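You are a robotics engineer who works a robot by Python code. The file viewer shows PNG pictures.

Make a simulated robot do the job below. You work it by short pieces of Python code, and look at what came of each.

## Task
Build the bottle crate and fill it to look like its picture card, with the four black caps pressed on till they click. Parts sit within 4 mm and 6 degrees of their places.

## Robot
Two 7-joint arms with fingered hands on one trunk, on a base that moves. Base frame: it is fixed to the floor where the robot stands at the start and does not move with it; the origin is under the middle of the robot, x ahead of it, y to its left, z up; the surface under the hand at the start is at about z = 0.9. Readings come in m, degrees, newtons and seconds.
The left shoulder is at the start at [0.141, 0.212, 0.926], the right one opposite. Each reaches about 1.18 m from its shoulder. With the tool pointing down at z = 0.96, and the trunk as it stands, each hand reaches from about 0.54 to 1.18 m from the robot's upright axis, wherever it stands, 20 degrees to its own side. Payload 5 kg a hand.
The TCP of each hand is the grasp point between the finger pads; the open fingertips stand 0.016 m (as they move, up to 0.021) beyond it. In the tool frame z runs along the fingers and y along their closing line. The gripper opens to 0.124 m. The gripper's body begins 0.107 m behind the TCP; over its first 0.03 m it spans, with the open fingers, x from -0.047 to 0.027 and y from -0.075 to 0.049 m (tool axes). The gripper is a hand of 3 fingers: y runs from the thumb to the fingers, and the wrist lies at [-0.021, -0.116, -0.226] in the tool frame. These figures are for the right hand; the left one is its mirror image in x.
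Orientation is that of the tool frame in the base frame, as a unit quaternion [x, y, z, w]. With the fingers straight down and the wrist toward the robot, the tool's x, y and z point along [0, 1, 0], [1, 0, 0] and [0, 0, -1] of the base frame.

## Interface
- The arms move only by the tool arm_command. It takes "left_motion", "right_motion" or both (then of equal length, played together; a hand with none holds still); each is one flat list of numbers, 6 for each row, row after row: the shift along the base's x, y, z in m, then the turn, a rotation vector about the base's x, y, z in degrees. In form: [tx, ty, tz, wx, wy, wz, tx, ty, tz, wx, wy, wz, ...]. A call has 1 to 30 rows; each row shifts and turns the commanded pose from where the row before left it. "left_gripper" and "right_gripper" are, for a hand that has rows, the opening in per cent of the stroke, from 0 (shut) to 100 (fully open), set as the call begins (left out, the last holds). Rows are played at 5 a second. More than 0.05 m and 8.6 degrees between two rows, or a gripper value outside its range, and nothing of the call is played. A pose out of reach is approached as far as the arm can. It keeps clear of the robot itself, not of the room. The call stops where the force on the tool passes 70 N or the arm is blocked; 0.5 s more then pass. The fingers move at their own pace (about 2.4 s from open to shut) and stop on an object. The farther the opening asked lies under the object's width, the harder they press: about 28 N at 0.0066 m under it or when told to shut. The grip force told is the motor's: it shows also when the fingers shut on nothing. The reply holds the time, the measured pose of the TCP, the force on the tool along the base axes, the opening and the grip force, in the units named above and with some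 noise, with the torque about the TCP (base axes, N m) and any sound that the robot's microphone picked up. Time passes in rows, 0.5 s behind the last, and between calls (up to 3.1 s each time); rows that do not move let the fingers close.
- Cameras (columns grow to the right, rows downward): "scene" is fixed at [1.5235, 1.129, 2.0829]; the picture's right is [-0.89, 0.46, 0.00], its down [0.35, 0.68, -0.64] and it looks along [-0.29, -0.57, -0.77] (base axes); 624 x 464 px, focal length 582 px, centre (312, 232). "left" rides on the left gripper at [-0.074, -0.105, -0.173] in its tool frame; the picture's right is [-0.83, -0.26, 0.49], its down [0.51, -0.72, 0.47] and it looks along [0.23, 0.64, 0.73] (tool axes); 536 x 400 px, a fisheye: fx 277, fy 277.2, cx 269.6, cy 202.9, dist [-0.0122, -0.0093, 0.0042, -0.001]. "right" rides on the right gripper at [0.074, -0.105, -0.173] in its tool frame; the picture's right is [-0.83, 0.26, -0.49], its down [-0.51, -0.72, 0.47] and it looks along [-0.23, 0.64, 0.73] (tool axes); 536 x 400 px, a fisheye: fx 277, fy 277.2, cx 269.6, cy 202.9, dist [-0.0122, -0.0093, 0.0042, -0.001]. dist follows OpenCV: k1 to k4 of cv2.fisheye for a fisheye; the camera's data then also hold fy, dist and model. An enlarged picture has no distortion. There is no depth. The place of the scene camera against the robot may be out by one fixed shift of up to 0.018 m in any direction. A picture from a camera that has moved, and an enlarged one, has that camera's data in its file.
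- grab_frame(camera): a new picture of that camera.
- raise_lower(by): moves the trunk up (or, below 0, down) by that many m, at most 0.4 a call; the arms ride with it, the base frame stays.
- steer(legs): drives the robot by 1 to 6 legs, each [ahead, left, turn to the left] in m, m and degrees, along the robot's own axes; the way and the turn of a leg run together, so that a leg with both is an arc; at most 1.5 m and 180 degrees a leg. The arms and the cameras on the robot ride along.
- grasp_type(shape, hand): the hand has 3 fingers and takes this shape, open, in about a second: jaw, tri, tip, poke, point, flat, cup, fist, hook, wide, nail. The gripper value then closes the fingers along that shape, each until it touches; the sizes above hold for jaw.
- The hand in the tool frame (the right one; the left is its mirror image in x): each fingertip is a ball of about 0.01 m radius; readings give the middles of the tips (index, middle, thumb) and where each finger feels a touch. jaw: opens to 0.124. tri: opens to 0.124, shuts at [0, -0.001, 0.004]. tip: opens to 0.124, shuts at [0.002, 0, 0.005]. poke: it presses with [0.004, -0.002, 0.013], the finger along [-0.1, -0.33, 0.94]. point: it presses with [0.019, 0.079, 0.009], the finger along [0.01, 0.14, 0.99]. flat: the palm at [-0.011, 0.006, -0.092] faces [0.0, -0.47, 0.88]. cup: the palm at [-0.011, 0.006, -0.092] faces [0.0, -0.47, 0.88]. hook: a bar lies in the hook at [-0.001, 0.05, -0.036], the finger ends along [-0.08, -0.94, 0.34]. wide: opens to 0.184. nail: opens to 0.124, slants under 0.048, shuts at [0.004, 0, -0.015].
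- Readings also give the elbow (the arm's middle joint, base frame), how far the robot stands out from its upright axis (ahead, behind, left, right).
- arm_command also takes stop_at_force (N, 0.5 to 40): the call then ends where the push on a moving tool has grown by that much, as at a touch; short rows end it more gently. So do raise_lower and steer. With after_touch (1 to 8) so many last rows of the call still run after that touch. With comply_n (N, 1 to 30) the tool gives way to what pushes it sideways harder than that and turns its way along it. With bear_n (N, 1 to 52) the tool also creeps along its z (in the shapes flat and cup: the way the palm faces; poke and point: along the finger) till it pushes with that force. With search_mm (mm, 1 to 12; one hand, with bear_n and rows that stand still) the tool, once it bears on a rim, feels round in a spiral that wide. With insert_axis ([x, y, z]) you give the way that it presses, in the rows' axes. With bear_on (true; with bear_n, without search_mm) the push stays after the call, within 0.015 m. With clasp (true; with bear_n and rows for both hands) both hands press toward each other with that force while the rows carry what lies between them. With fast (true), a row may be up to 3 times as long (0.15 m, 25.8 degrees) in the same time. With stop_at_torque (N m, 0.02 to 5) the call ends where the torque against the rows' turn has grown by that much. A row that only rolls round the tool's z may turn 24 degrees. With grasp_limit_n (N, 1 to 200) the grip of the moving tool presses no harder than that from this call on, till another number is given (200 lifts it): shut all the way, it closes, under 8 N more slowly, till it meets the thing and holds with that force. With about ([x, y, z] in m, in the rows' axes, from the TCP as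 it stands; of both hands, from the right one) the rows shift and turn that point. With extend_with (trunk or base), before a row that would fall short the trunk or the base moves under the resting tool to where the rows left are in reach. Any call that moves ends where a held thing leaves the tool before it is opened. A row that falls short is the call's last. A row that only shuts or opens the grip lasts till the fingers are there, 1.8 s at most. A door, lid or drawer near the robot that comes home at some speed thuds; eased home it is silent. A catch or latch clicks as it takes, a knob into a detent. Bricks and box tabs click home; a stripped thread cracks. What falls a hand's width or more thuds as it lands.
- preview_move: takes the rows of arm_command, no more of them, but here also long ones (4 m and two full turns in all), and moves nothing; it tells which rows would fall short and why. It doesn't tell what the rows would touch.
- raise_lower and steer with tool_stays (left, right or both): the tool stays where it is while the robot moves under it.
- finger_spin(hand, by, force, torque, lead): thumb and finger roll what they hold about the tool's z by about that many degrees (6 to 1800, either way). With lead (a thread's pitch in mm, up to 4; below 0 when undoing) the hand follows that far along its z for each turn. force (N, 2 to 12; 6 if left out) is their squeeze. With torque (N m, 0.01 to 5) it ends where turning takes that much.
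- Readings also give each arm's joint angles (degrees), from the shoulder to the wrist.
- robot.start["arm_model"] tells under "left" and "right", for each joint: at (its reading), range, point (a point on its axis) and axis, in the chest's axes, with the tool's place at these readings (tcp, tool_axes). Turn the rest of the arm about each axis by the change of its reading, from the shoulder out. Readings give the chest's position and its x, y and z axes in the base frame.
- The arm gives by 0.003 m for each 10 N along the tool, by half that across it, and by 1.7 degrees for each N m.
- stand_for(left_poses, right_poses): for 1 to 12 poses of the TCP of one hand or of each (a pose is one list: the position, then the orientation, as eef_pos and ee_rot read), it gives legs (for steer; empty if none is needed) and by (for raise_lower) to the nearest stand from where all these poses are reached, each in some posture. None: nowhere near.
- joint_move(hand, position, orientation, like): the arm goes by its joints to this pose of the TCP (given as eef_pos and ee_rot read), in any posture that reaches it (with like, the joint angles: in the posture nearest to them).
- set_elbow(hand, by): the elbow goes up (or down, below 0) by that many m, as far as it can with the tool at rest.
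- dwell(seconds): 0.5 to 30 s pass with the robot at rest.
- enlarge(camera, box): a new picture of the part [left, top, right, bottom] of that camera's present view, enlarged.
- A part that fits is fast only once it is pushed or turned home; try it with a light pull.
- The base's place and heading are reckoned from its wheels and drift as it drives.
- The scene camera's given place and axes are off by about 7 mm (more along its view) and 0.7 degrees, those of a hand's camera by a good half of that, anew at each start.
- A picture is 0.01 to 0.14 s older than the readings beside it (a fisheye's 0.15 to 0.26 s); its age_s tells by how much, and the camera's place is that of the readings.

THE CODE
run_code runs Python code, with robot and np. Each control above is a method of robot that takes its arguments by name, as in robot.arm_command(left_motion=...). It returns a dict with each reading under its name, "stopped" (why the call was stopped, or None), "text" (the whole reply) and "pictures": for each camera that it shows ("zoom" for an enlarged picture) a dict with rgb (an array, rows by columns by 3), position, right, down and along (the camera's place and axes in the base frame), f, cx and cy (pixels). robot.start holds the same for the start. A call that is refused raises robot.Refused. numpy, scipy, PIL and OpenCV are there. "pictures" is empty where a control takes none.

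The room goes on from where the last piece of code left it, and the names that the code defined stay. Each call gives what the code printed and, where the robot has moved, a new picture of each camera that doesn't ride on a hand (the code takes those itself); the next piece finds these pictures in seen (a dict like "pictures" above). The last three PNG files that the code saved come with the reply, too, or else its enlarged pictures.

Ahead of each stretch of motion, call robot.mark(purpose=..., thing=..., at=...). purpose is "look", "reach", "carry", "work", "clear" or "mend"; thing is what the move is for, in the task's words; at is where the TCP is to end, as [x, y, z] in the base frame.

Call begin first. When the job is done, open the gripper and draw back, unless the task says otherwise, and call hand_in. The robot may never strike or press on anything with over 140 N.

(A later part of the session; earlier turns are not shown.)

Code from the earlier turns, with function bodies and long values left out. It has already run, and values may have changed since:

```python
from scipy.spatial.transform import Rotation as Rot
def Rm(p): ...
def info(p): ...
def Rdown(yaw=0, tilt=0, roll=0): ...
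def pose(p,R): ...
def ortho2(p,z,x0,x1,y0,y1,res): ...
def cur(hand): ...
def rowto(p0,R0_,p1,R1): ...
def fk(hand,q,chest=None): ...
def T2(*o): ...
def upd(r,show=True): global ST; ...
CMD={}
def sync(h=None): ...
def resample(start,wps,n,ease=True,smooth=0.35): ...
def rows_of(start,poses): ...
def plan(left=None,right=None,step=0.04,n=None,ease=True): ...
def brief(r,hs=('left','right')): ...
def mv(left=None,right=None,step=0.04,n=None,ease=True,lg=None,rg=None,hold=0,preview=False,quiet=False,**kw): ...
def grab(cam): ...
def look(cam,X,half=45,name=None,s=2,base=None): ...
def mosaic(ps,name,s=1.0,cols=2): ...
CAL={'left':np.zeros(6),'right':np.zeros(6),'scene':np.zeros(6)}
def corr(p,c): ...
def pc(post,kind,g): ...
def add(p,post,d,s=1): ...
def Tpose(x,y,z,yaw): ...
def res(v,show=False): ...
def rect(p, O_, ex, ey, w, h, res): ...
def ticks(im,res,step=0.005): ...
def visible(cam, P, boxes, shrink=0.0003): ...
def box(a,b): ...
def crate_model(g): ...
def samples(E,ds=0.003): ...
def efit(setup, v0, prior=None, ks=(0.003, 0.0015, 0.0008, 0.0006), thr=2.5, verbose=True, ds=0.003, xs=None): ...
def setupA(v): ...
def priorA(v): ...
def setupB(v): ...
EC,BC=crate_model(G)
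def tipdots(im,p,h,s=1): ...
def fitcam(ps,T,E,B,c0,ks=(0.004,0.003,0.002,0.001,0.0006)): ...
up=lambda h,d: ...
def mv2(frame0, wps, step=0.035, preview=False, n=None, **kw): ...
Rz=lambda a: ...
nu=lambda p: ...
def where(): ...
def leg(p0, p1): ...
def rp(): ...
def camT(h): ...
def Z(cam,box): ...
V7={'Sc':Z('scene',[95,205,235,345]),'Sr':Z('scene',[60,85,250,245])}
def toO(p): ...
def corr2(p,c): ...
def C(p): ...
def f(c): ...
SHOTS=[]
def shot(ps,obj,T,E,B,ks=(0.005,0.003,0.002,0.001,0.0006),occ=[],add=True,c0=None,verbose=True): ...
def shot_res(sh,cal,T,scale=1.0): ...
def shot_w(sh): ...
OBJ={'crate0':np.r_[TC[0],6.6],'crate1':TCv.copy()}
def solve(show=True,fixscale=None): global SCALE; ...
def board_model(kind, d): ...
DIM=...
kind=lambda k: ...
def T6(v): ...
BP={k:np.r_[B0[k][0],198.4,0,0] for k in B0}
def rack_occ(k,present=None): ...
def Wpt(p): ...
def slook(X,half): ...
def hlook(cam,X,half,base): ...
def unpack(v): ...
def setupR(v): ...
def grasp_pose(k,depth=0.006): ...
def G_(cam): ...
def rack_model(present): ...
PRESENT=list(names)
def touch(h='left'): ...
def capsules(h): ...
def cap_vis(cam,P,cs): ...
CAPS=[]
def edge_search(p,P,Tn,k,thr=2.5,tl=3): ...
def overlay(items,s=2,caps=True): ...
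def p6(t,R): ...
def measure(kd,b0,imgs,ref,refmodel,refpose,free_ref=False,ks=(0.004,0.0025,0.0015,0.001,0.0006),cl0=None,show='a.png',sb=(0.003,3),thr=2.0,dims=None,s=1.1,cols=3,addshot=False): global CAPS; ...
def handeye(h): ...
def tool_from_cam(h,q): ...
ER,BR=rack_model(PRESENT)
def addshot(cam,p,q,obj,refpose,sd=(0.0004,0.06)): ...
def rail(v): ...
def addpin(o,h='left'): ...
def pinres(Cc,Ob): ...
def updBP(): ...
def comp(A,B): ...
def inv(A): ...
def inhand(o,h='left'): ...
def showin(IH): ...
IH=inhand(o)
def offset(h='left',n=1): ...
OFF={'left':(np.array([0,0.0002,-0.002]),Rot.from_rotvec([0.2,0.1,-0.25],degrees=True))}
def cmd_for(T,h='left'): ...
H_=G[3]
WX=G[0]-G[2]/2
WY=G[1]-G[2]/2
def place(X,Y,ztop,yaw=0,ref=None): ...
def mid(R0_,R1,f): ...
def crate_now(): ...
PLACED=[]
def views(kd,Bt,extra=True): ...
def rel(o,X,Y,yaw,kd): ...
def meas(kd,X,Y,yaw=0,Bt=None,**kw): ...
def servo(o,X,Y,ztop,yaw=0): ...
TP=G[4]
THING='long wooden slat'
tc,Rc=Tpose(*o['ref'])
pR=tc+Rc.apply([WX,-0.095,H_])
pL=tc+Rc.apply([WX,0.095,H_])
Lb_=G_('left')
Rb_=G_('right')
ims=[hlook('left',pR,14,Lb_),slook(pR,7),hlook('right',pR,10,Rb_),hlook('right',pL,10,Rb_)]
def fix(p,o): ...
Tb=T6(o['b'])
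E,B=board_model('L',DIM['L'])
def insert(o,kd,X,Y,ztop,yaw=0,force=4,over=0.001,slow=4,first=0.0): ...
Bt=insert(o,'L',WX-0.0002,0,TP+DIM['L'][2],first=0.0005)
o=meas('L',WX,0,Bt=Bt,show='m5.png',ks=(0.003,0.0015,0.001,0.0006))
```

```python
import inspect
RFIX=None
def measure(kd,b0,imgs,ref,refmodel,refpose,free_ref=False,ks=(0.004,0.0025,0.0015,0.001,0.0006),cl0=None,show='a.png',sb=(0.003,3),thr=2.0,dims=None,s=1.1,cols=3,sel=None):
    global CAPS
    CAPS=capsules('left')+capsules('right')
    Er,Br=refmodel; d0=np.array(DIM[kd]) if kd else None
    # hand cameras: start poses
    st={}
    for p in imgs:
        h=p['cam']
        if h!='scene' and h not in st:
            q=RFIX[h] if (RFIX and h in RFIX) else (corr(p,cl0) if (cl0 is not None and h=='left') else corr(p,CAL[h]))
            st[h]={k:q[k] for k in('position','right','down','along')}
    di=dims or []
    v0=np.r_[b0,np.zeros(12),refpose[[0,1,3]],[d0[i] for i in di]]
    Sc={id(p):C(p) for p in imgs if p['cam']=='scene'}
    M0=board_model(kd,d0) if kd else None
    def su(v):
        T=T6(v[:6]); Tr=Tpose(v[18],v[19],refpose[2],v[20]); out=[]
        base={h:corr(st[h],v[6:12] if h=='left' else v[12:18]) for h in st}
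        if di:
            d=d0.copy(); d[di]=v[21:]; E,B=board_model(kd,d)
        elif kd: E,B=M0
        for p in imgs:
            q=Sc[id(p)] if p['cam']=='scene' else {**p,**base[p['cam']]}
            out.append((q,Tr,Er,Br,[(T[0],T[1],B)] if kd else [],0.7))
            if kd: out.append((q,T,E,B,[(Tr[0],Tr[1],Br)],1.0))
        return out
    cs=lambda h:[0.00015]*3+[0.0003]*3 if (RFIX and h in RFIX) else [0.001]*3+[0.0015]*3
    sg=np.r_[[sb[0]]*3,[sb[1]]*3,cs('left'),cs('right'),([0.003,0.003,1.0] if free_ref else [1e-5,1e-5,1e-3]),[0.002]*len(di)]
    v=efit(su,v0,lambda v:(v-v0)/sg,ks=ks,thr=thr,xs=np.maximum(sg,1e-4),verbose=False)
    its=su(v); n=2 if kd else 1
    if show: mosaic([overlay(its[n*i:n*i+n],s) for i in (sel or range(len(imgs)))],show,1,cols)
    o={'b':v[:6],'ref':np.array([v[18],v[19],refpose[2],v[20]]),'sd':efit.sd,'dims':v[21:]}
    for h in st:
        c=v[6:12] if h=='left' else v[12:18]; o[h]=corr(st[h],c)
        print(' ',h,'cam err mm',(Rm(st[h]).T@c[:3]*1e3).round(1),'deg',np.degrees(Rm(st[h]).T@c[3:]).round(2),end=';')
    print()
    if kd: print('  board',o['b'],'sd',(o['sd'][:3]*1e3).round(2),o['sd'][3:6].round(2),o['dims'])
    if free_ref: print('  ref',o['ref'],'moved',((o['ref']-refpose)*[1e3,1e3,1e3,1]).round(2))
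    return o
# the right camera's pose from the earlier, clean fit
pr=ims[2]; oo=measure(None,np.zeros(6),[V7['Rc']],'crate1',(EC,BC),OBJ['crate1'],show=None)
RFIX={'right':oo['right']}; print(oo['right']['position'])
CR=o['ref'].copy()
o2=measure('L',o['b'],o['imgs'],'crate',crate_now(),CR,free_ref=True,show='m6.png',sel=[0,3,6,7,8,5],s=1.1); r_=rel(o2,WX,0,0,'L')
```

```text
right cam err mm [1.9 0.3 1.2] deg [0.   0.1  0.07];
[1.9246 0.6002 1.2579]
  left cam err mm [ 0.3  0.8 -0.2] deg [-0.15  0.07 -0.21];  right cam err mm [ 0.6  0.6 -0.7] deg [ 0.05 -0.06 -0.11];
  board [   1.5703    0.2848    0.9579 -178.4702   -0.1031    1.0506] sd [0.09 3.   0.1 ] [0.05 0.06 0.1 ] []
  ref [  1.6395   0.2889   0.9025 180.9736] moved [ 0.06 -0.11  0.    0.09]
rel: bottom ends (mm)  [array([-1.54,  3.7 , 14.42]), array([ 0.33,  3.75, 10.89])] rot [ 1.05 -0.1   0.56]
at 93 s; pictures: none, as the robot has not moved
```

View /workdir/runs/start0/m6.png

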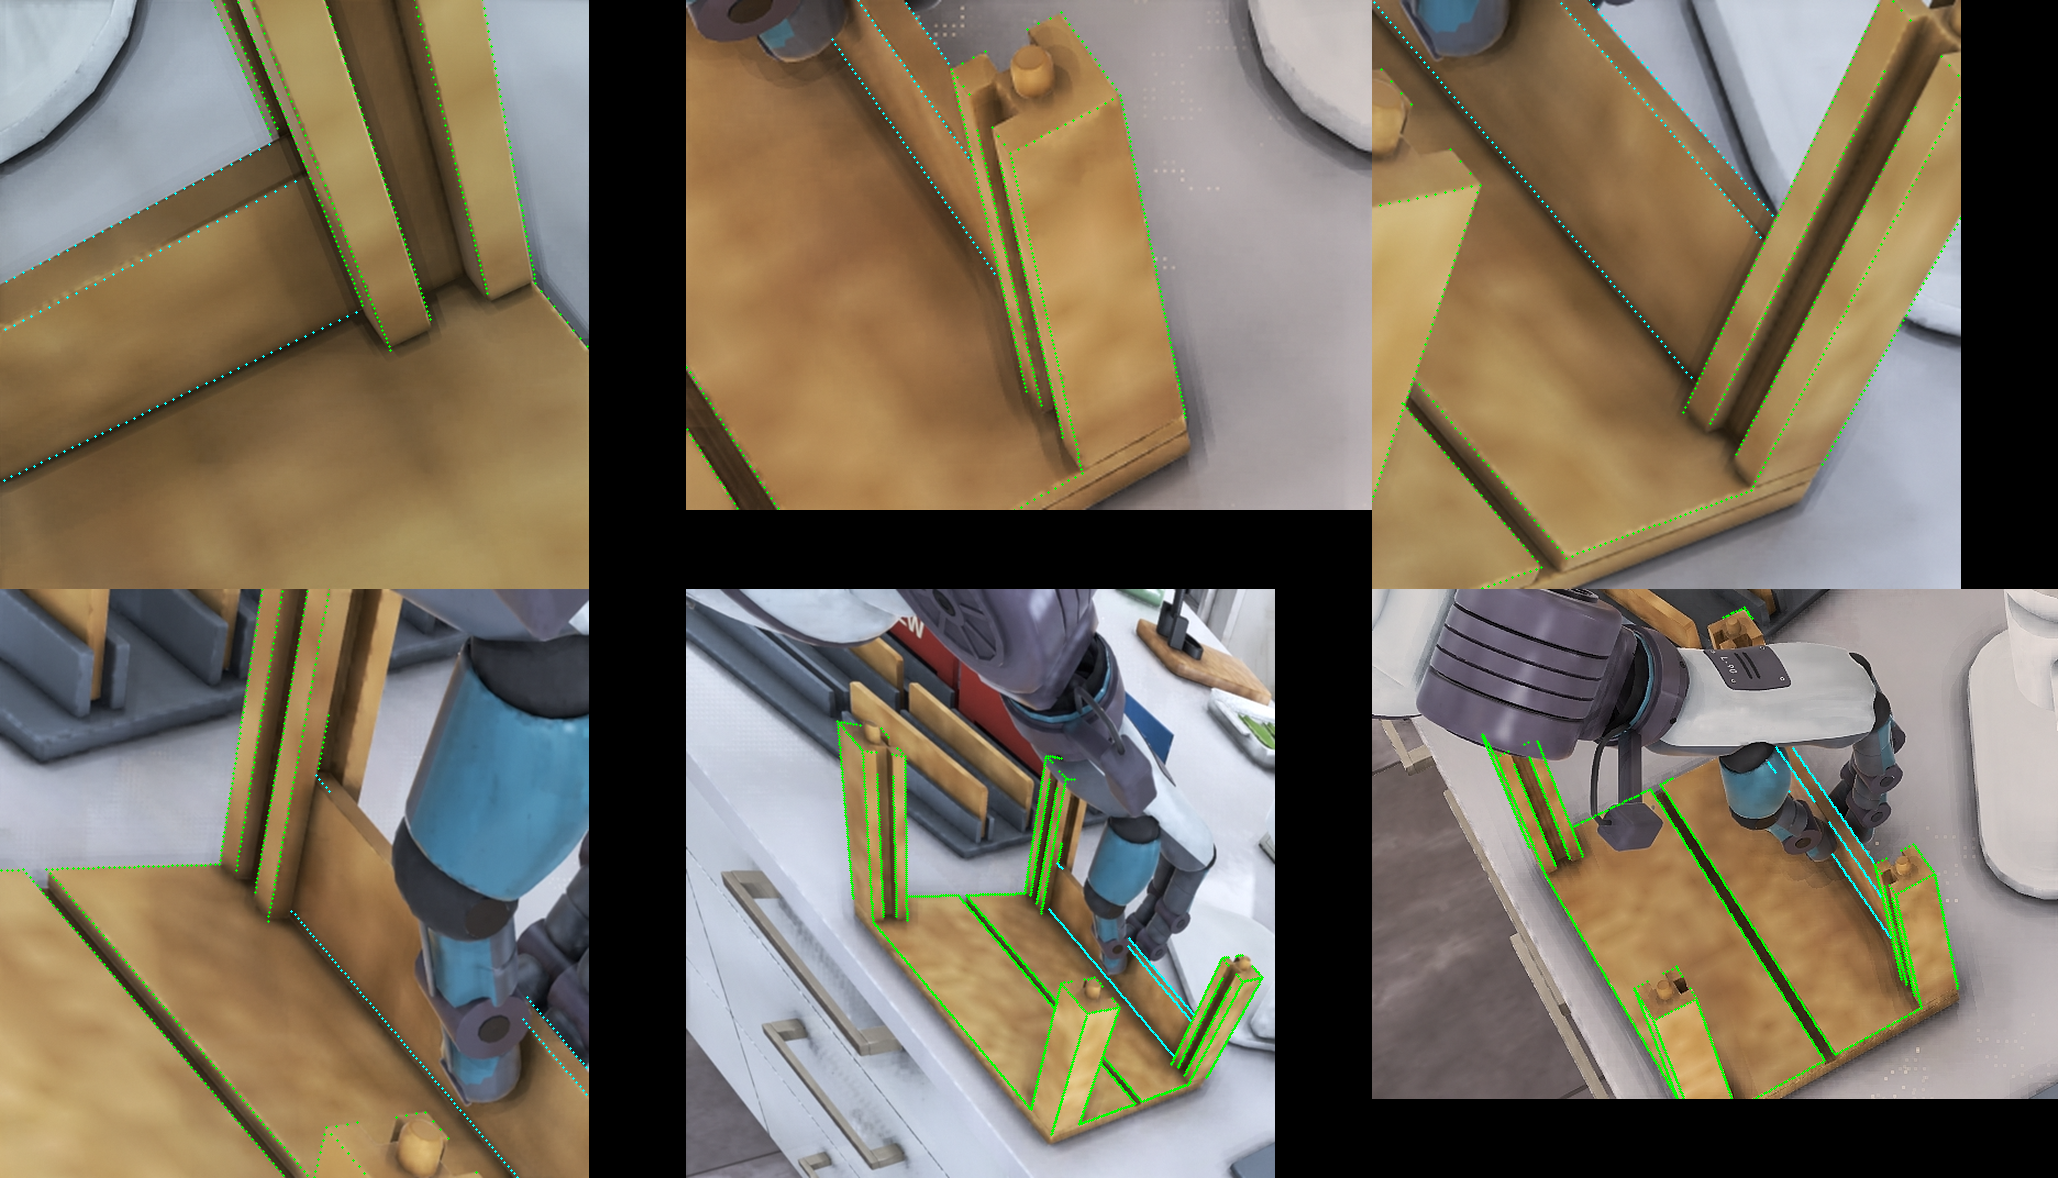

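```python
OBJ['crate1_old']=OBJ.pop('crate1')
for sh in SHOTS:
    if sh['obj']=='crate1': sh['obj']='crate1_old'
CRATE=o2['ref'].copy()
class _O(dict): pass
OBJ_=OBJ; OBJ=dict(OBJ_); OBJ['crate1']=CRATE
OFF['left']=(np.array([0.001,0.0,-0.0005]),Rot.from_rotvec([0.0,-0.05,-0.25],degrees=True))
def grip(h,val,**kw):
    r=upd(robot.arm_command(**{h+'_motion':[0.0]*6,h+'_gripper':val},**kw),False); brief(r,(h,)); return r
def rack_cmd(k):
    depth={'L':0.0021,'S':0.0021,'RL':0.013,'RS':0.013,'BL':0.011,'BS':0.011}[kind(k)]
    R=Rdown(BP[k][3]+0.3); return BP[k][:3]+R.apply([-0.003,0.00275,depth]),R
def goto_rack(k,thing,via,lg=24):
    gp,gR=rack_cmd(k)
    robot.mark(purpose='reach',thing=thing,at=list(map(float,gp)))
    w=via+[(gp+[0,0,0.075],gR),(gp+[0,0,0.015],gR)]
    r=mv(left=w,lg=lg,step=0.038)
    if r['stopped']: return r
    return mv(left=(gp,gR),n=2,stop_at_force=3)
PLACED.append(('L',WX,0,TP+0.002+DIM['L'][2],0))
robot.mark(purpose='clear',thing=THING,at=list(map(float,CMD['left'][0]+[0,0,0.12])))
grip('left',24)
P0,R0_=CMD['left']; gR=rack_cmd('L2')[1]
r=goto_rack('L2','long wooden slat',[(P0+[0,0,0.06],R0_),(P0+[0,-0.01,0.125],R0_),(np.array([1.575,0.1,1.08]),mid(R0_,gR,0.5))])
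```

```text
t=94.3 stopped=None
 left p=[1.5679, 0.2839, 0.9466] F=[0.9, 0.8, -0.5] T=[0.01, 0.02, -0.01] w=0.0292 g=0.0 q=[78.7, 24.1, -65.6, 110.5, 23.1, -95.0, 69.8] elb=[1.8416, -0.1363, 1.0427]
  * left_mean force: [-0.24, -0.01, 0.7]
  * right_mean force: [-0.14, 0.06, -0.28]
  * left joints allow a turn about the tool's z of: [240.0, -30.0]
t=98.4 stopped=None
 left p=[1.5777, -0.1631, 0.9589] F=[0.3, -0.5, 0.3] T=[-0.01, -0.02, 0.06] w=0.0292 g=0.1 q=[64.3, 65.9, -43.8, 113.5, 42.7, -76.8, 58.5] elb=[2.0595, -0.3964, 1.1397]
  * left joints allow a turn about the tool's z of: [220.0, -110.0]
t=99.3 stopped=None
 left p=[1.5787, -0.1649, 0.9449] F=[0.4, -0.1, 0.0] T=[0.02, -0.01, -0.01] w=0.0292 g=0.0 q=[63.2, 65.6, -44.1, 113.1, 41.6, -75.8, 58.9] elb=[2.0598, -0.3941, 1.1316]
  * left joints allow a turn about the tool's z of: [220.0, -110.0]
at 99 s; pictures: scene
```

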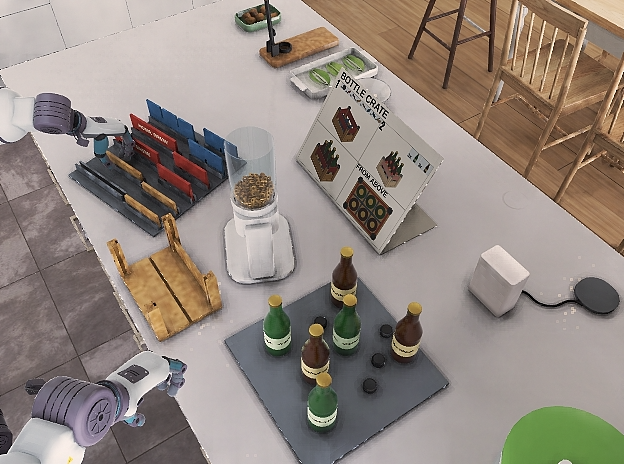

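```python
def check_rack(k,show='m1.png'):
    global ER,BR
    ER,BR=rack_model(PRESENT); Lb_=G_('left'); t,R=T6(BP[k]); L=DIM[kind(k)][0]
    im=[hlook('left',t+R.apply([0,-0.03,-0.01]),55,Lb_),Z('left',[270,40,536,300]),hlook('left',t+R.apply([0,-L/2,-0.01]),60,Lb_),slook(t,20)]
    o=measure(None,np.zeros(6),im,'rack',(ER,BR),OBJ['rack'],show=show,s=0.9,cols=4)
    T=tool_from_cam('left',o['left']); showin(comp(inv(T),(t,R))); print('tool-cmd',((T[0]-CMD['left'][0])*1e3).round(1),(T[1]*CMD['left'][1].inv()).as_rotvec(degrees=True).round(2)); return o
def check_crate(show='m2.png',ks=(0.003,0.0015,0.001,0.0006),boards=True):
    tc=OBJ['crate1'][:3]; Rb_=G_('right')
    im=[slook(tc+[0,0,0.06],62),hlook('right',tc+[0,0,0.06],80,Rb_)]+[slook(place(sx*WX,sy*WY,0.09)[0],26) for sx,sy in((1,1),(1,-1),(-1,1),(-1,-1))]
    o=measure(None,np.zeros(6),im,'crate1',crate_now(),OBJ['crate1'],free_ref=True,show=None,ks=ks); OBJ['crate1']=o['ref']
    T=Tpose(*o['ref']); Er,Br=crate_now(); outs=[]
    for p in im[:2]:
        q=fix(p,o); its=[(q,T,Er,Br,[],1)]
        for j,(kd,X,Y,zt,yaw) in enumerate(PLACED):
            E,B=board_model(kd,DIM[kd]); its.append((q,place(X,Y,zt,yaw),E,B,[(T[0],T[1],[(lo+0.0008,hi-0.0008) for lo,hi in Br])],1))
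        outs.append(overlay(its,1.6))
    if show: mosaic(outs,show,1,2)
    return o
oo=check_rack('L2'); oc=check_crate()
```

```text
left cam err mm [ 0.9 -1.2  2.5] deg [0.12 0.16 0.06];
in tool [ 0.4 -1.4 -2. ] [0.02 0.34 0.3 ]
tool-cmd [ 2.1 -2.1  0.1] [ 0.31  0.13 -0.  ]
  right cam err mm [ 0.1  0.7 -0.7] deg [ 0.07 -0.06 -0.07];
  ref [  1.6395   0.2891   0.9025 181.0137] moved [0.06 0.17 0.   0.04]
at 99 s; pictures: m2.png
```

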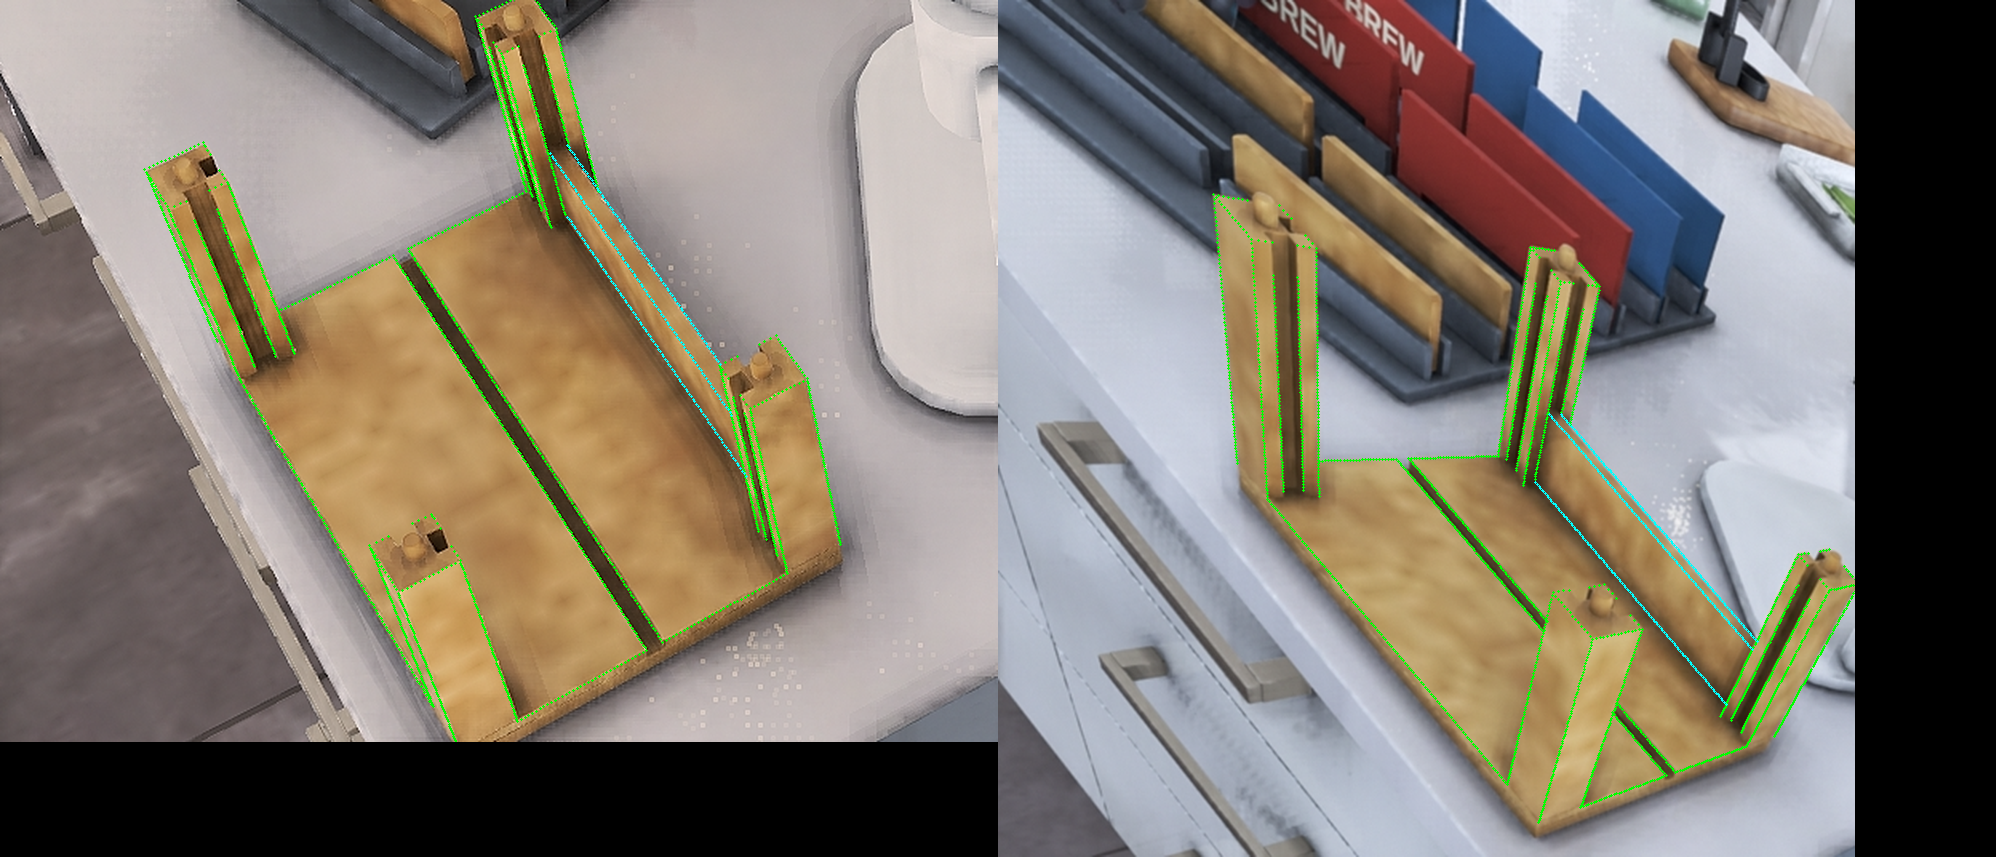

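```python
def pick(k,thing,dz=0.0,lift=0.03):
    global THING
    THING=thing
    if abs(dz)>0: mv(left=up('left',[0,0,dz]),n=1,lg=0,quiet=True)
    r=grip('left',0,grasp_limit_n=26)
    if k in PRESENT: PRESENT.remove(k)
    return r
def carry(kd,X,Y,yaw,via,zclear=0.011,lift=0.03):
    Bh=place(X,Y,H_+zclear+DIM[kd][2],yaw); Th=cmd_for(comp(Bh,inv(IH)))
    robot.mark(purpose='carry',thing=THING,at=list(map(float,Th[0])))
    P0,R0_=CMD['left']
    r=mv(left=(P0+[0,0,lift],R0_),n=3,stop_at_force=7)
    if r['stopped'] or r['left_grip_force']<15: return r
    w=[(np.array(p),mid(R0_,Th[1],f)) for p,f in via(P0,Th[0])]+[(Th[0]+[0,0,0.012],Th[1]),Th]
    return mv(left=w,step=0.035)
def mkIH(x,y,z,rv=(3.3,0.2,0.8)): return (np.array([x,y,z]),Rot.from_rotvec(rv,degrees=True)*Rdown(0).inv())
pick('L2','long wooden slat',dz=-0.0012)
IH=mkIH(0.0005,-0.0013,-0.0035)
r=carry('L',-WX,0,0,lambda P0,T:[(P0+[0.005,0.03,0.09],0.15),([1.68,0.04,T[2]+0.025],0.7),(T+[0,-0.03,0.025],1)])
```

```text
t=101.1 stopped=None
 left p=[1.5768, -0.1654, 0.9444] F=[-1.1, -0.7, -0.3] T=[0.0, 0.04, -0.03] w=0.002 g=26.2 q=[63.2, 65.6, -44.1, 113.0, 41.5, -75.5, 58.9] elb=[2.0603, -0.3955, 1.1369]
  * left_mean force: [-0.42, -0.03, 0.55]
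  * left_touch: [[-0.0043, 0.0018, 0.0054], [0.0155, 0.0024, 0.0055], [0.001, -0.0064, 0.0029]]
  * right_mean force: [0.02, -0.03, -0.31]
  * left joints allow a turn about the tool's z of: [220.0, -110.0]
t=102.9 stopped=None
 left p=[1.5778, -0.1634, 0.9733] F=[-0.2, 0.4, 0.2] T=[-0.02, 0.04, 0.06] w=0.0008 g=26.5 q=[65.0, 65.9, -42.9, 113.9, 43.6, -78.2, 58.0] elb=[2.0598, -0.3946, 1.1414]
  * left_touch: [[-0.0038, 0.002, 0.0044], [0.0161, 0.0021, 0.004], [0.003, -0.0051, 0.0035]]
  * left joints allow a turn about the tool's z of: [220.0, -110.0]
t=106.8 stopped=None
 left p=[1.7076, 0.2896, 1.0724] F=[0.6, 0.4, 0.2] T=[0.02, 0.01, 0.02] w=0.0012 g=25.8 q=[107.5, 28.3, -84.1, 130.5, 48.4, -102.8, 97.0] elb=[1.7839, -0.1674, 1.2468]
  * left_touch: [[-0.0054, 0.0018, 0.0048], [0.0154, 0.0014, 0.0044], [0.0006, -0.0063, 0.0037]]
  * left joints allow a turn about the tool's z of: [260.0, -70.0]
at 107 s; pictures: scene
```

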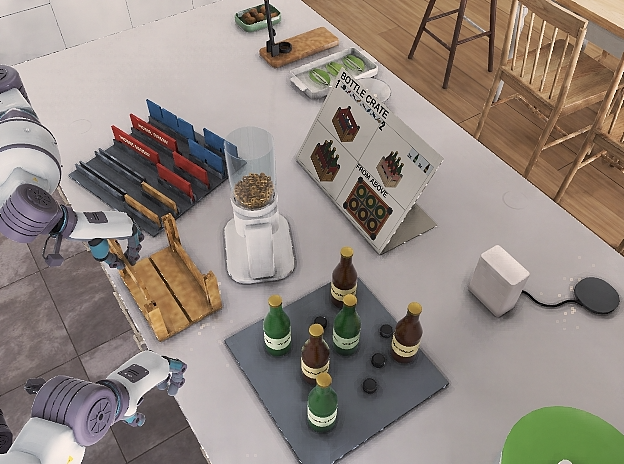

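```python
o=meas('L',-WX,0,show='m3.png',sel=[0,2,3,6,7,8])
```

```text
left cam err mm [-0.4  2.5  1.5] deg [-0.27 -0.17  0.07];  right cam err mm [-0.2  1.  -1.1] deg [ 0.07 -0.07 -0.05];
  board [   1.7109    0.289     1.079  -176.94      0.141     0.4902] sd [0.02 0.06 0.06] [0.02 0.04 0.04] []
  ref [  1.6394   0.2889   0.9025 181.0704] moved [-0.17 -0.14  0.    0.06]
rel: bottom ends (mm)  [array([ -5.09,   1.59, 134.58]), array([  1.59,   1.71, 132.93])] rot [0.49 0.15 1.99]
in tool [ 1.5 -0.9 -4.7] [ 3.23  0.72 -0.96]
tool-cmd [ 2.8 -0.3 -2.2] [-0.01 -0.26  0.02]  reading-cmd [ 0.7 -1.2 -4.2] [ 0.08 -0.03 -0.04]
at 107 s; pictures: m3.png
```

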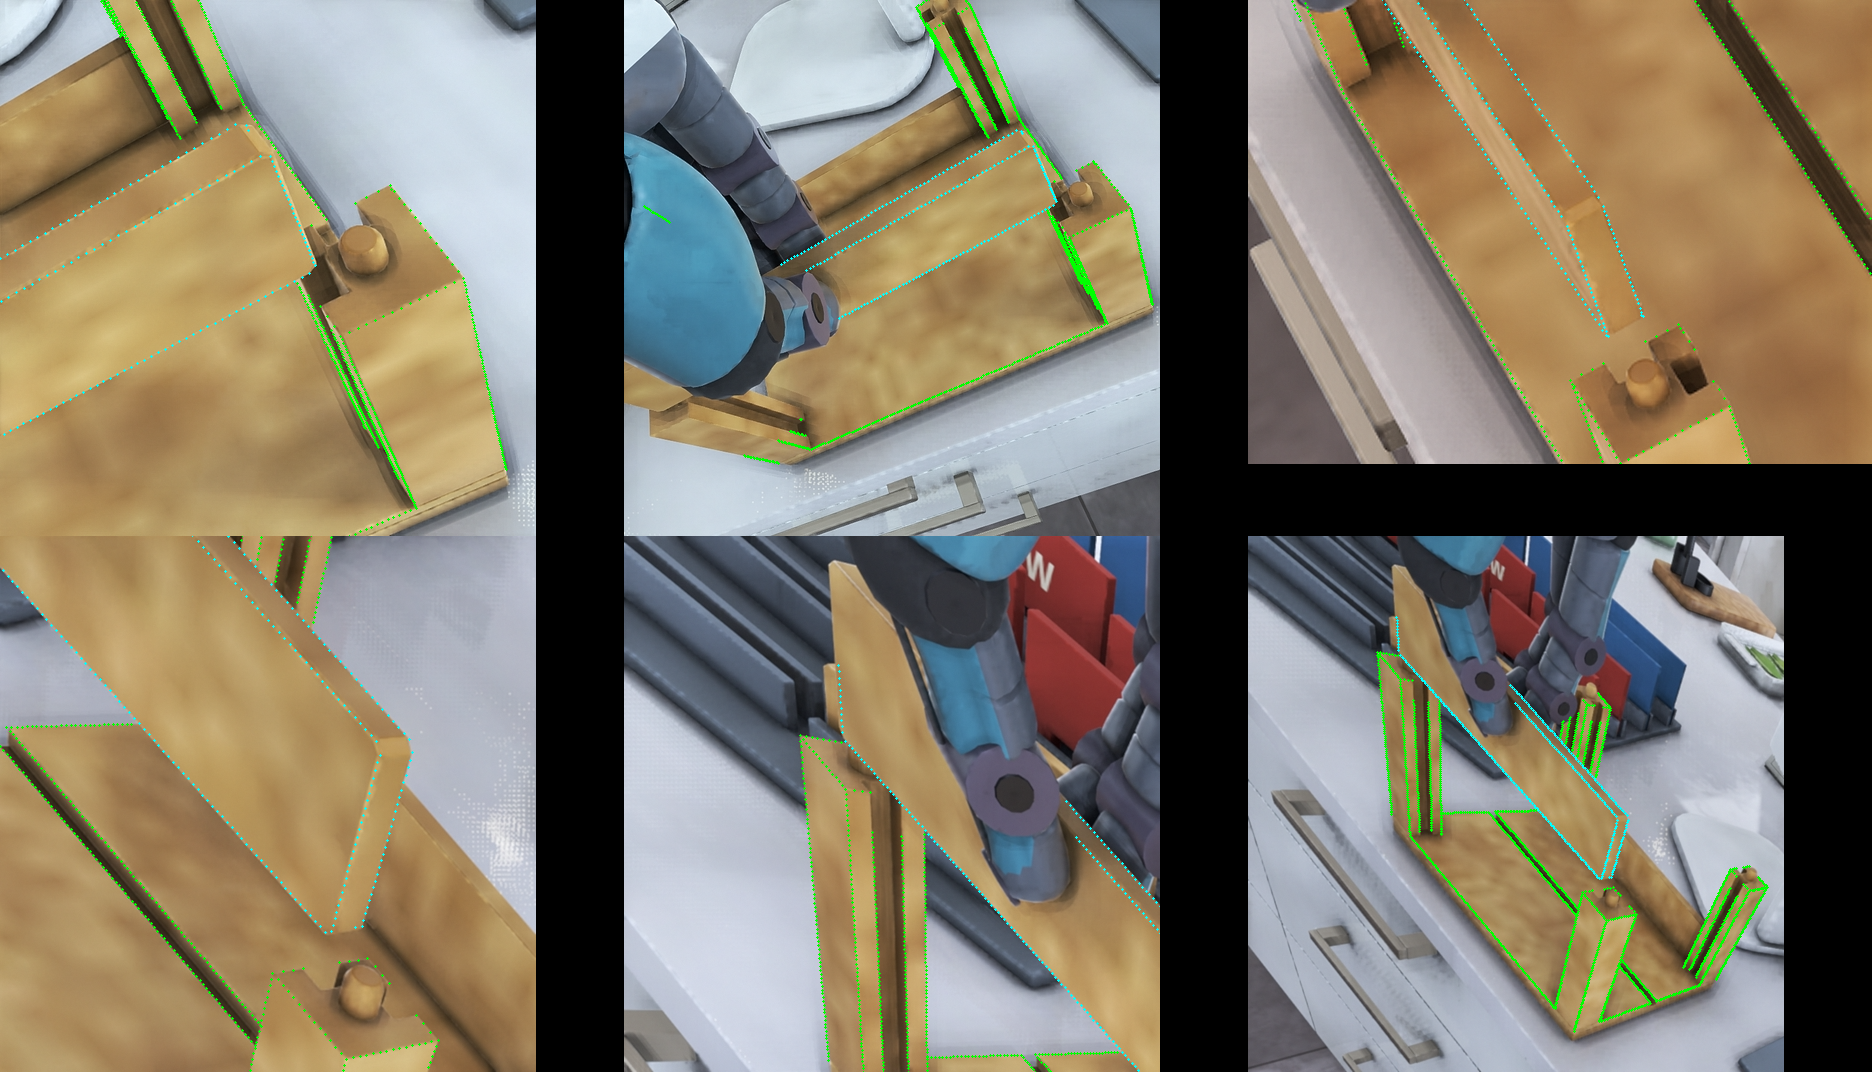

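```python
def approach(o,kd,X,Y,yaw=0,z=None):
    global Bt,IH
    OBJ['crate1']=o['ref']; IH=inhand(o)
    Tn,Bt=servo(o,X,Y,(H_+0.002 if z is None else z)+DIM[kd][2],yaw)
    dz=CMD['left'][0][2]-Tn[0][2]
    return mv(left=[(Tn[0]+[0,0,min(0.005,dz*0.5)],Tn[1]),Tn],n=3 if dz<0.03 else int(dz/0.02)+3)
r=approach(o,'L',-WX,0)
```

```text
t=107.6 stopped=None
 left p=[1.7073, 0.2914, 1.0655] F=[0.3, 0.3, -0.2] T=[0.0, 0.0, 0.0] w=0.0012 g=25.8 q=[106.7, 29.1, -84.4, 130.6, 47.1, -100.5, 95.5] elb=[1.788, -0.1708, 1.2429]
  * left_touch: [[-0.0049, 0.0024, 0.0047], [0.0156, 0.0019, 0.0038], [0.001, -0.0065, 0.0031]]
  * left joints allow a turn about the tool's z of: [260.0, -70.0]
at 108 s; pictures: scene
```

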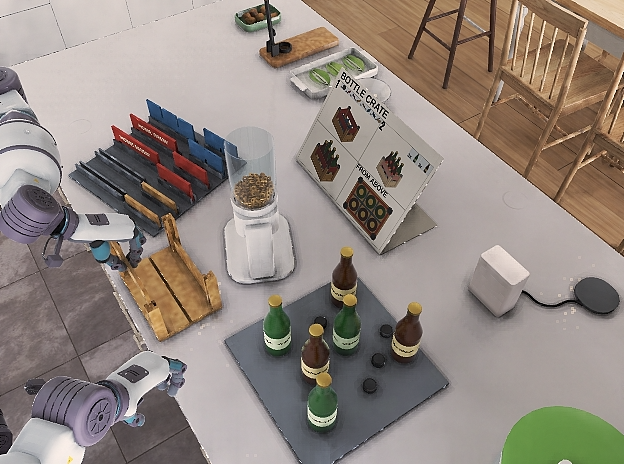

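```python
KS=(0.002,0.0015,0.001,0.0006)
o=meas('L',-WX,0,Bt=Bt,show='m4.png',sel=[0,3,7],ks=KS)
```

```text
left cam err mm [2.4 0.7 1.7] deg [0.06 0.35 0.25];  right cam err mm [-0.1  0.9 -0.6] deg [ 0.05 -0.06 -0.03];
  board [   1.7093    0.2903    1.0706 -178.762    -0.3056   -0.3915] sd [0.02 0.06 0.12] [0.02 0.04 0.07] []
  ref [  1.6394   0.289    0.9025 181.0701] moved [ 0.06  0.04  0.   -0.  ]
rel: bottom ends (mm)  [array([ -0.03,  -0.29, 124.66]), array([  0.53,  -0.28, 125.97])] rot [-0.39 -0.31  0.17]
in tool [ 0.9 -0.1 -3.2] [ 3.42  0.69 -0.95]
tool-cmd [ 3.7 -1.  -0.7] [0.34 0.24 0.2 ]  reading-cmd [ 2.  -0.8 -2.6] [ 0.42 -0.09 -0.02]
at 108 s; pictures: m4.png
```

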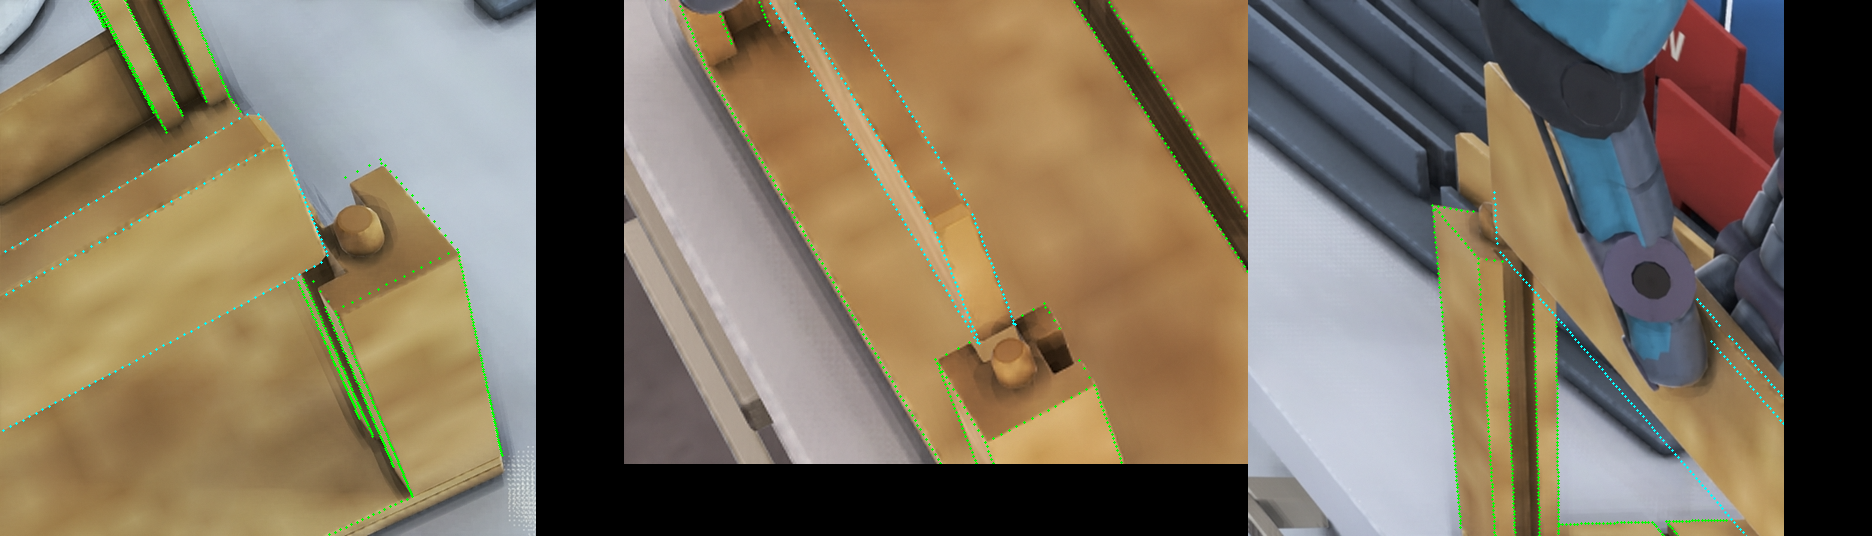

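```python
KS=(0.005,0.004,0.003,0.002,0.0015,0.001,0.0006)
def meas(kd,X,Y,yaw=0,Bt=None,ks=KS,im=None,**kw):
    if Bt is None: Bt=comp((CMD['left'][0]+OFF['left'][0],OFF['left'][1]*CMD['left'][1]),IH)
    if im is None: im=views(kd,Bt)
    # first the crate alone, to fix the cameras; then the board
    o0=measure(None,np.zeros(6),im,'crate1',crate_now(),OBJ['crate1'],free_ref=True,show=None,ks=(0.005,0.003,0.002,0.001))
    cl=np.r_[Rm(im[0])@(o0['left']['position']-im[0]['position']),Rot.from_matrix(Rm(im[0])@Rm(o0['left']).T).as_rotvec()]
    T=tool_from_cam('left',o0['left']); Bt=comp(T,IH)
    o=measure(kd,p6(*Bt),im,'crate1',crate_now(),o0['ref'],free_ref=True,s=1.0,ks=ks,cl0=cl,**kw); o['imgs']=im
    print('  crate moved',((o['ref']-OBJ['crate1'])*[1e3,1e3,1e3,1]).round(2))
    o['rel']=rel(o,X,Y,yaw,kd); showin(inhand(o))
    T=tool_from_cam('left',o['left']); print('tool-cmd',((T[0]-CMD['left'][0])*1e3).round(1),(T[1]*CMD['left'][1].inv()).as_rotvec(degrees=True).round(2),' reading-cmd',(offset()[0]*1e3).round(1),offset()[1].as_rotvec(degrees=True).round(2))
    return o
o=meas('L',-WX,0,Bt=Bt,show='m5.png',sel=[0,3,7,2,6,8],im=o['imgs'])
```

```text
left cam err mm [1.2 1.4 4.7] deg [-0.09  0.09  0.22];  right cam err mm [ 0.1  0.9 -0.8] deg [ 0.05 -0.04 -0.04];
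  ref [  1.6395   0.2891   0.9025 181.0675] moved [ 0.12  0.17  0.   -0.  ]
  left cam err mm [ 1.2 -0.4  1.2] deg [0.07 0.25 0.01];  right cam err mm [ 0.   0.8 -0.8] deg [ 0.05 -0.04 -0.04];
  board [   1.7098    0.2905    1.0757 -178.6898   -0.3641   -0.1418] sd [0.02 0.05 0.06] [0.02 0.04 0.04] []
  ref [  1.6394   0.289    0.9025 181.0783] moved [-0.08 -0.1   0.    0.01]
  crate moved [0.04 0.07 0.   0.01]
rel: bottom ends (mm)  [array([ -0.65,  -0.25, 130.15]), array([  0.13,  -0.25, 130.63])] rot [-0.14 -0.36  0.23]
in tool [ 0.8 -0.5 -4.1] [ 3.36  0.87 -1.03]
tool-cmd [ 3.7 -0.8  3.5] [0.26 0.24 0.19]  reading-cmd [ 2.  -0.8 -2.6] [ 0.42 -0.09 -0.02]
at 108 s; pictures: m5.png
```

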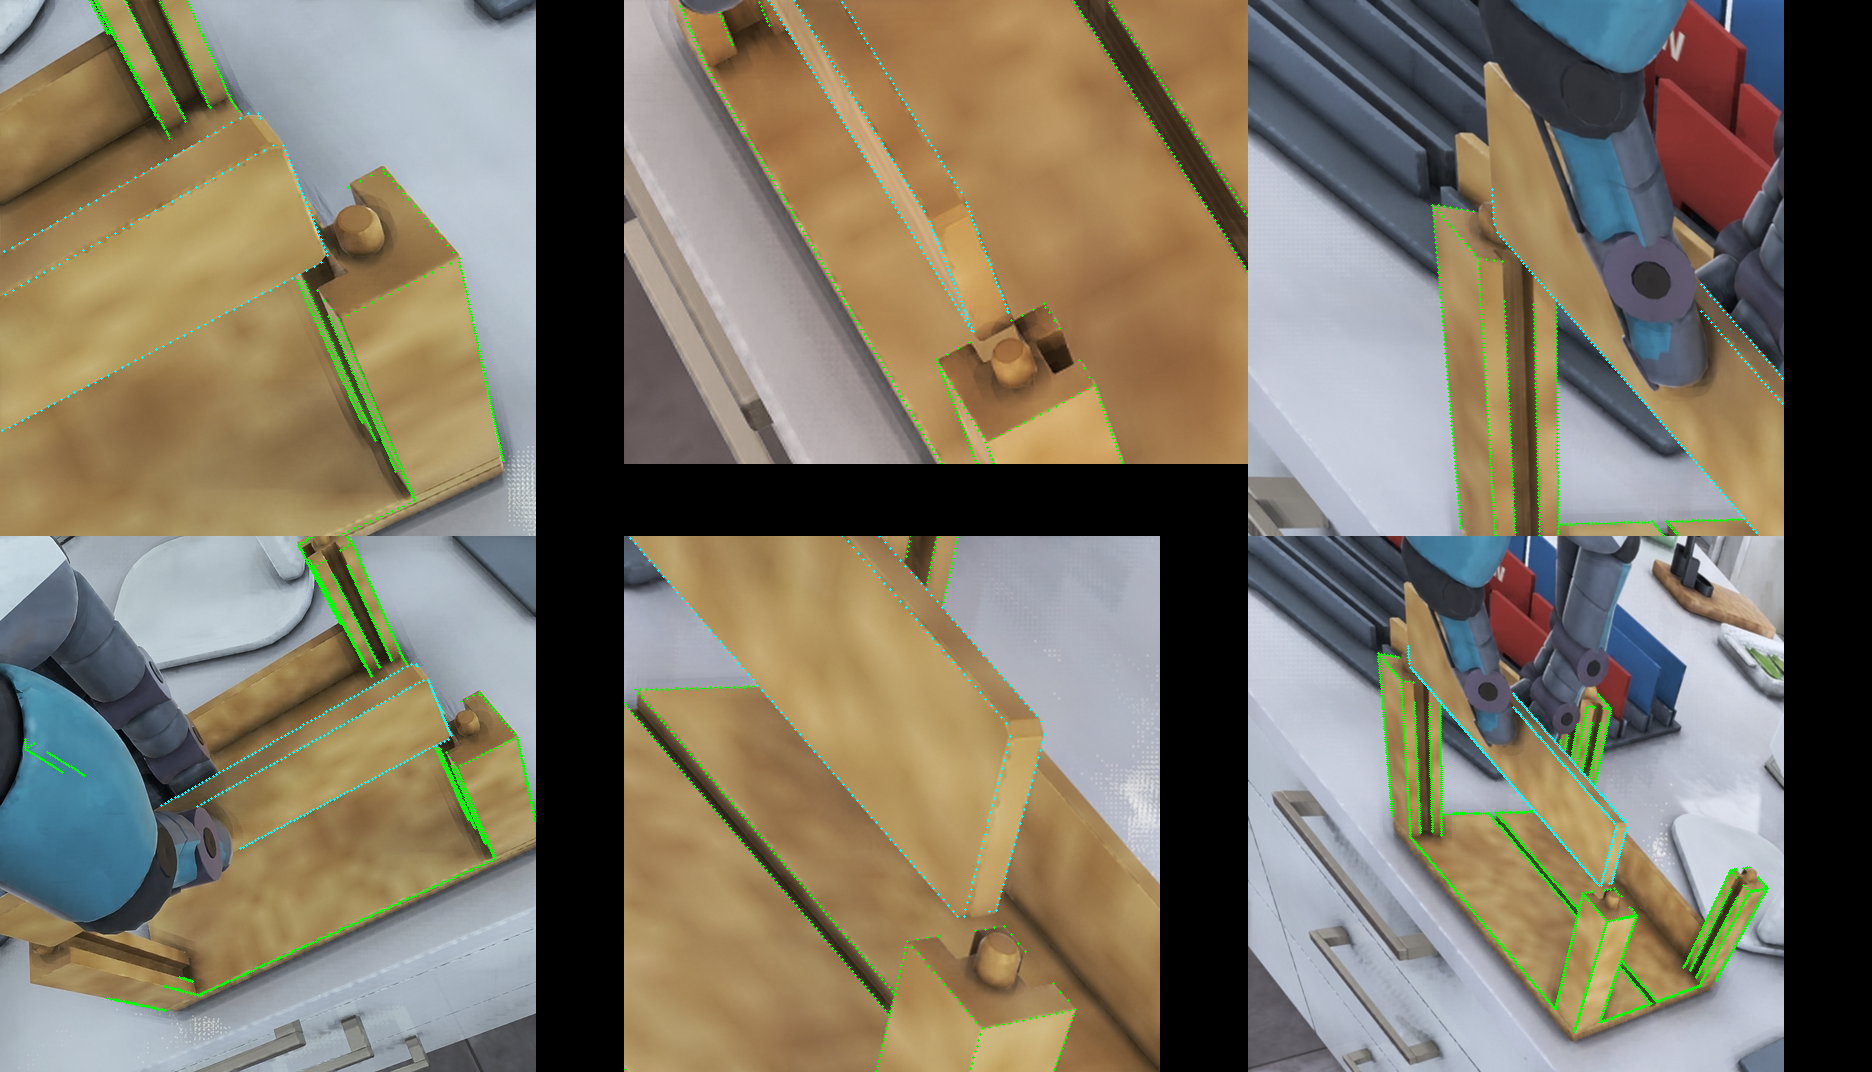

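```python
FLOOR=0.0118
def insert(o,kd,X,Y,ztop,yaw=0,force=4,over=0.002,zm=None,first=0.0):
    global IH
    OBJ['crate1']=o['ref']; IH=inhand(o)
    z0=comp(inv(Tpose(*o['ref'])),T6(o['b']))[0][2]
    gap=z0-DIM[kd][2]-(H_ if zm is None else zm)
    if gap>0.004: first=-0.001
    T1,_=servo(o,X,Y,z0+first,yaw)
    Tn,Bt=servo(o,X,Y,ztop-over,yaw)
    robot.mark(purpose='work',thing=THING,at=list(map(float,Tn[0])))
    dz=T1[0][2]-Tn[0][2]; ns=max(0,int(np.ceil((gap+first+0.003)/0.002))); zs=[0]+[0.002*(i+1) for i in range(ns)]
    zs=[z for z in zs if z<dz-0.001]
    n=min(int(np.ceil((dz-zs[-1])/0.005)),30-len(zs)); zs+=list(np.linspace(zs[-1],dz,n+1)[1:])
    ps=[(T1[0]+(Tn[0]-T1[0])*z/dz,Tn[1]) for z in zs]
    off0=cur('left')[0]-CMD['left'][0]
    r=upd(robot.arm_command(left_motion=rows_of(CMD['left'],ps),stop_at_force=force),False)
    if r['stopped']:
        P=cur('left')[0]-np.array([0.5,-0.6,-2.2])*1e-3; f_=np.clip((T1[0][2]-P[2])/dz,-0.1,1); CMD['left']=(T1[0]+(Tn[0]-T1[0])*f_,Tn[1])
    else: CMD['left']=Tn
    brief(r,('left',)); print('short of the target by mm',(CMD['left'][0][2]-Tn[0][2]-over)*1e3)
    return (Bt[0]+[0,0,CMD['left'][0][2]-Tn[0][2]],Bt[1])
Bt=insert(o,'L',-WX,0,FLOOR+DIM['L'][2])
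```

```text
t=113.9 stopped=stopped in row 28 (left hand): the force on the tool changed by as much as was asked; the commanded pose now lies on the row's line, as far along as the tool got
 left p=[1.7049, 0.2913, 0.9502] F=[0.3, -0.3, 0.4] T=[0.02, 0.01, 0.03] w=0.0006 g=25.7 q=[98.8, 29.5, -92.8, 128.2, 34.7, -94.7, 96.9] elb=[1.8007, -0.1765, 1.1798]
  * left_touch: [[-0.0055, 0.0019, 0.0048], [0.0148, 0.0021, 0.0043], [0.0005, -0.0058, 0.0043]]
  * left joints allow a turn about the tool's z of: [260.0, -70.0]
  * stopped in row 28 (left hand): the force on the tool changed by as much as was asked; the commanded pose now lies on the row's line, as far along as the tool got
short of the target by mm 2.9005346003522243
at 114 s; pictures: scene
```

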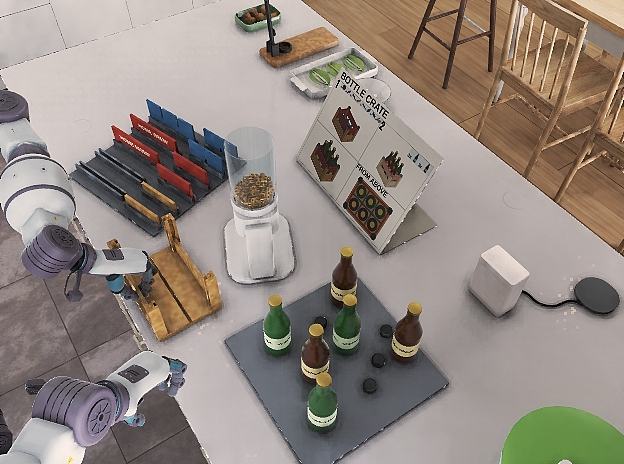

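```python
def release_to(k,thing,via,lg=24):
    robot.mark(purpose='clear',thing=THING,at=list(map(float,CMD['left'][0]+[0,0,0.1])))
    grip('left',lg)
    P0,R0_=CMD['left']; gR=rack_cmd(k)[1]
    return goto_rack(k,thing,[(np.array(p),mid(R0_,gR,f)) for p,f in via(P0)],lg=lg)
PLACED.append(('L',-WX,0,FLOOR+DIM['L'][2],0))
r=release_to('S1','short wooden slat',lambda P0:[(P0+[0,0,0.06],0),(P0+[0,-0.01,0.12],0),([1.64,0.13,1.075],0.6)])
```

```text
t=115.5 stopped=None
 left p=[1.7048, 0.2913, 0.9499] F=[0.1, 0.3, -0.6] T=[0.02, 0.04, 0.01] w=0.031 g=0.0 q=[98.8, 29.5, -92.8, 128.2, 34.6, -94.7, 96.9] elb=[1.8007, -0.1765, 1.1798]
  * left_mean force: [-0.12, 0.27, 0.5]
  * right_mean force: [0.04, -0.04, -0.18]
  * left joints allow a turn about the tool's z of: [260.0, -70.0]
t=118.7 stopped=None
 left p=[1.5921, 0.0395, 0.9613] F=[-0.1, 0.4, 0.4] T=[0.02, -0.01, 0.01] w=0.0313 g=0.0 q=[98.4, 53.7, -86.0, 120.4, 41.8, -84.6, 86.9] elb=[1.9202, -0.337, 1.2096]
  * left joints allow a turn about the tool's z of: [240.0, -90.0]
t=119.7 stopped=None
 left p=[1.5919, 0.039, 0.9457] F=[0.3, -0.3, -0.1] T=[0.01, 0.01, 0.03] w=0.0313 g=0.1 q=[97.1, 53.6, -86.3, 119.9, 40.3, -83.7, 87.3] elb=[1.9209, -0.3351, 1.2022]
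  * left joints allow a turn about the tool's z of: [240.0, -90.0]
at 120 s; pictures: scene
```

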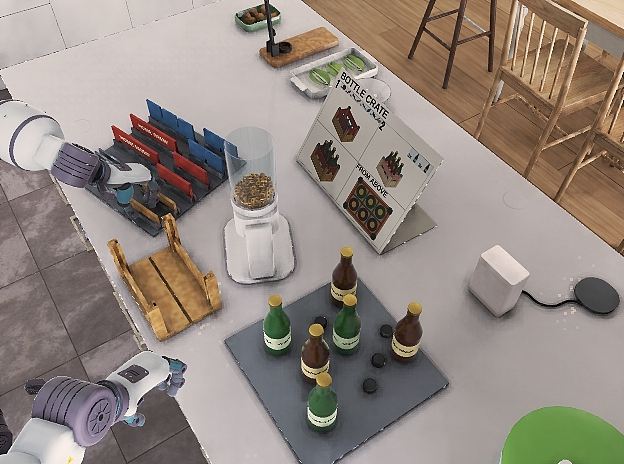

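```python
oo=check_rack('S1'); oc=check_crate(ks=(0.004,0.003,0.0015,0.001,0.0006))
Th=comp(place(0,-WY,H_+0.011+0.0428,-90),inv(IH)); Tl=comp(place(0,-WY,FLOOR+0.0428,-90),inv(IH)); P0,R0_=CMD['left']
mv(left=[(P0+[0,0,0.14],R0_),Th,Tl],preview=True,step=0.045)
```

```text
left cam err mm [ 0.6 -1.9  1.8] deg [-0.03  0.07 -0.14];
in tool [ 0.5 -2.5 -3. ] [ 0.02  0.33 -0.07]
tool-cmd [ 1.  -2.2 -0.9] [ 0.31  0.12 -0.37]
  right cam err mm [ 0.2  0.7 -0.7] deg [ 0.07 -0.07 -0.07];
  ref [  1.6394   0.2889   0.9025 181.0149] moved [-0.01 -0.05  0.   -0.06]
preview n=21: every row is in reach
left fingertips at the last pose, as now bent (base frame): [[1.648, 0.418, 0.947], [1.624, 0.417, 0.946], [1.64, 0.367, 0.946]]
at 120 s; pictures: scene, m2.png
```

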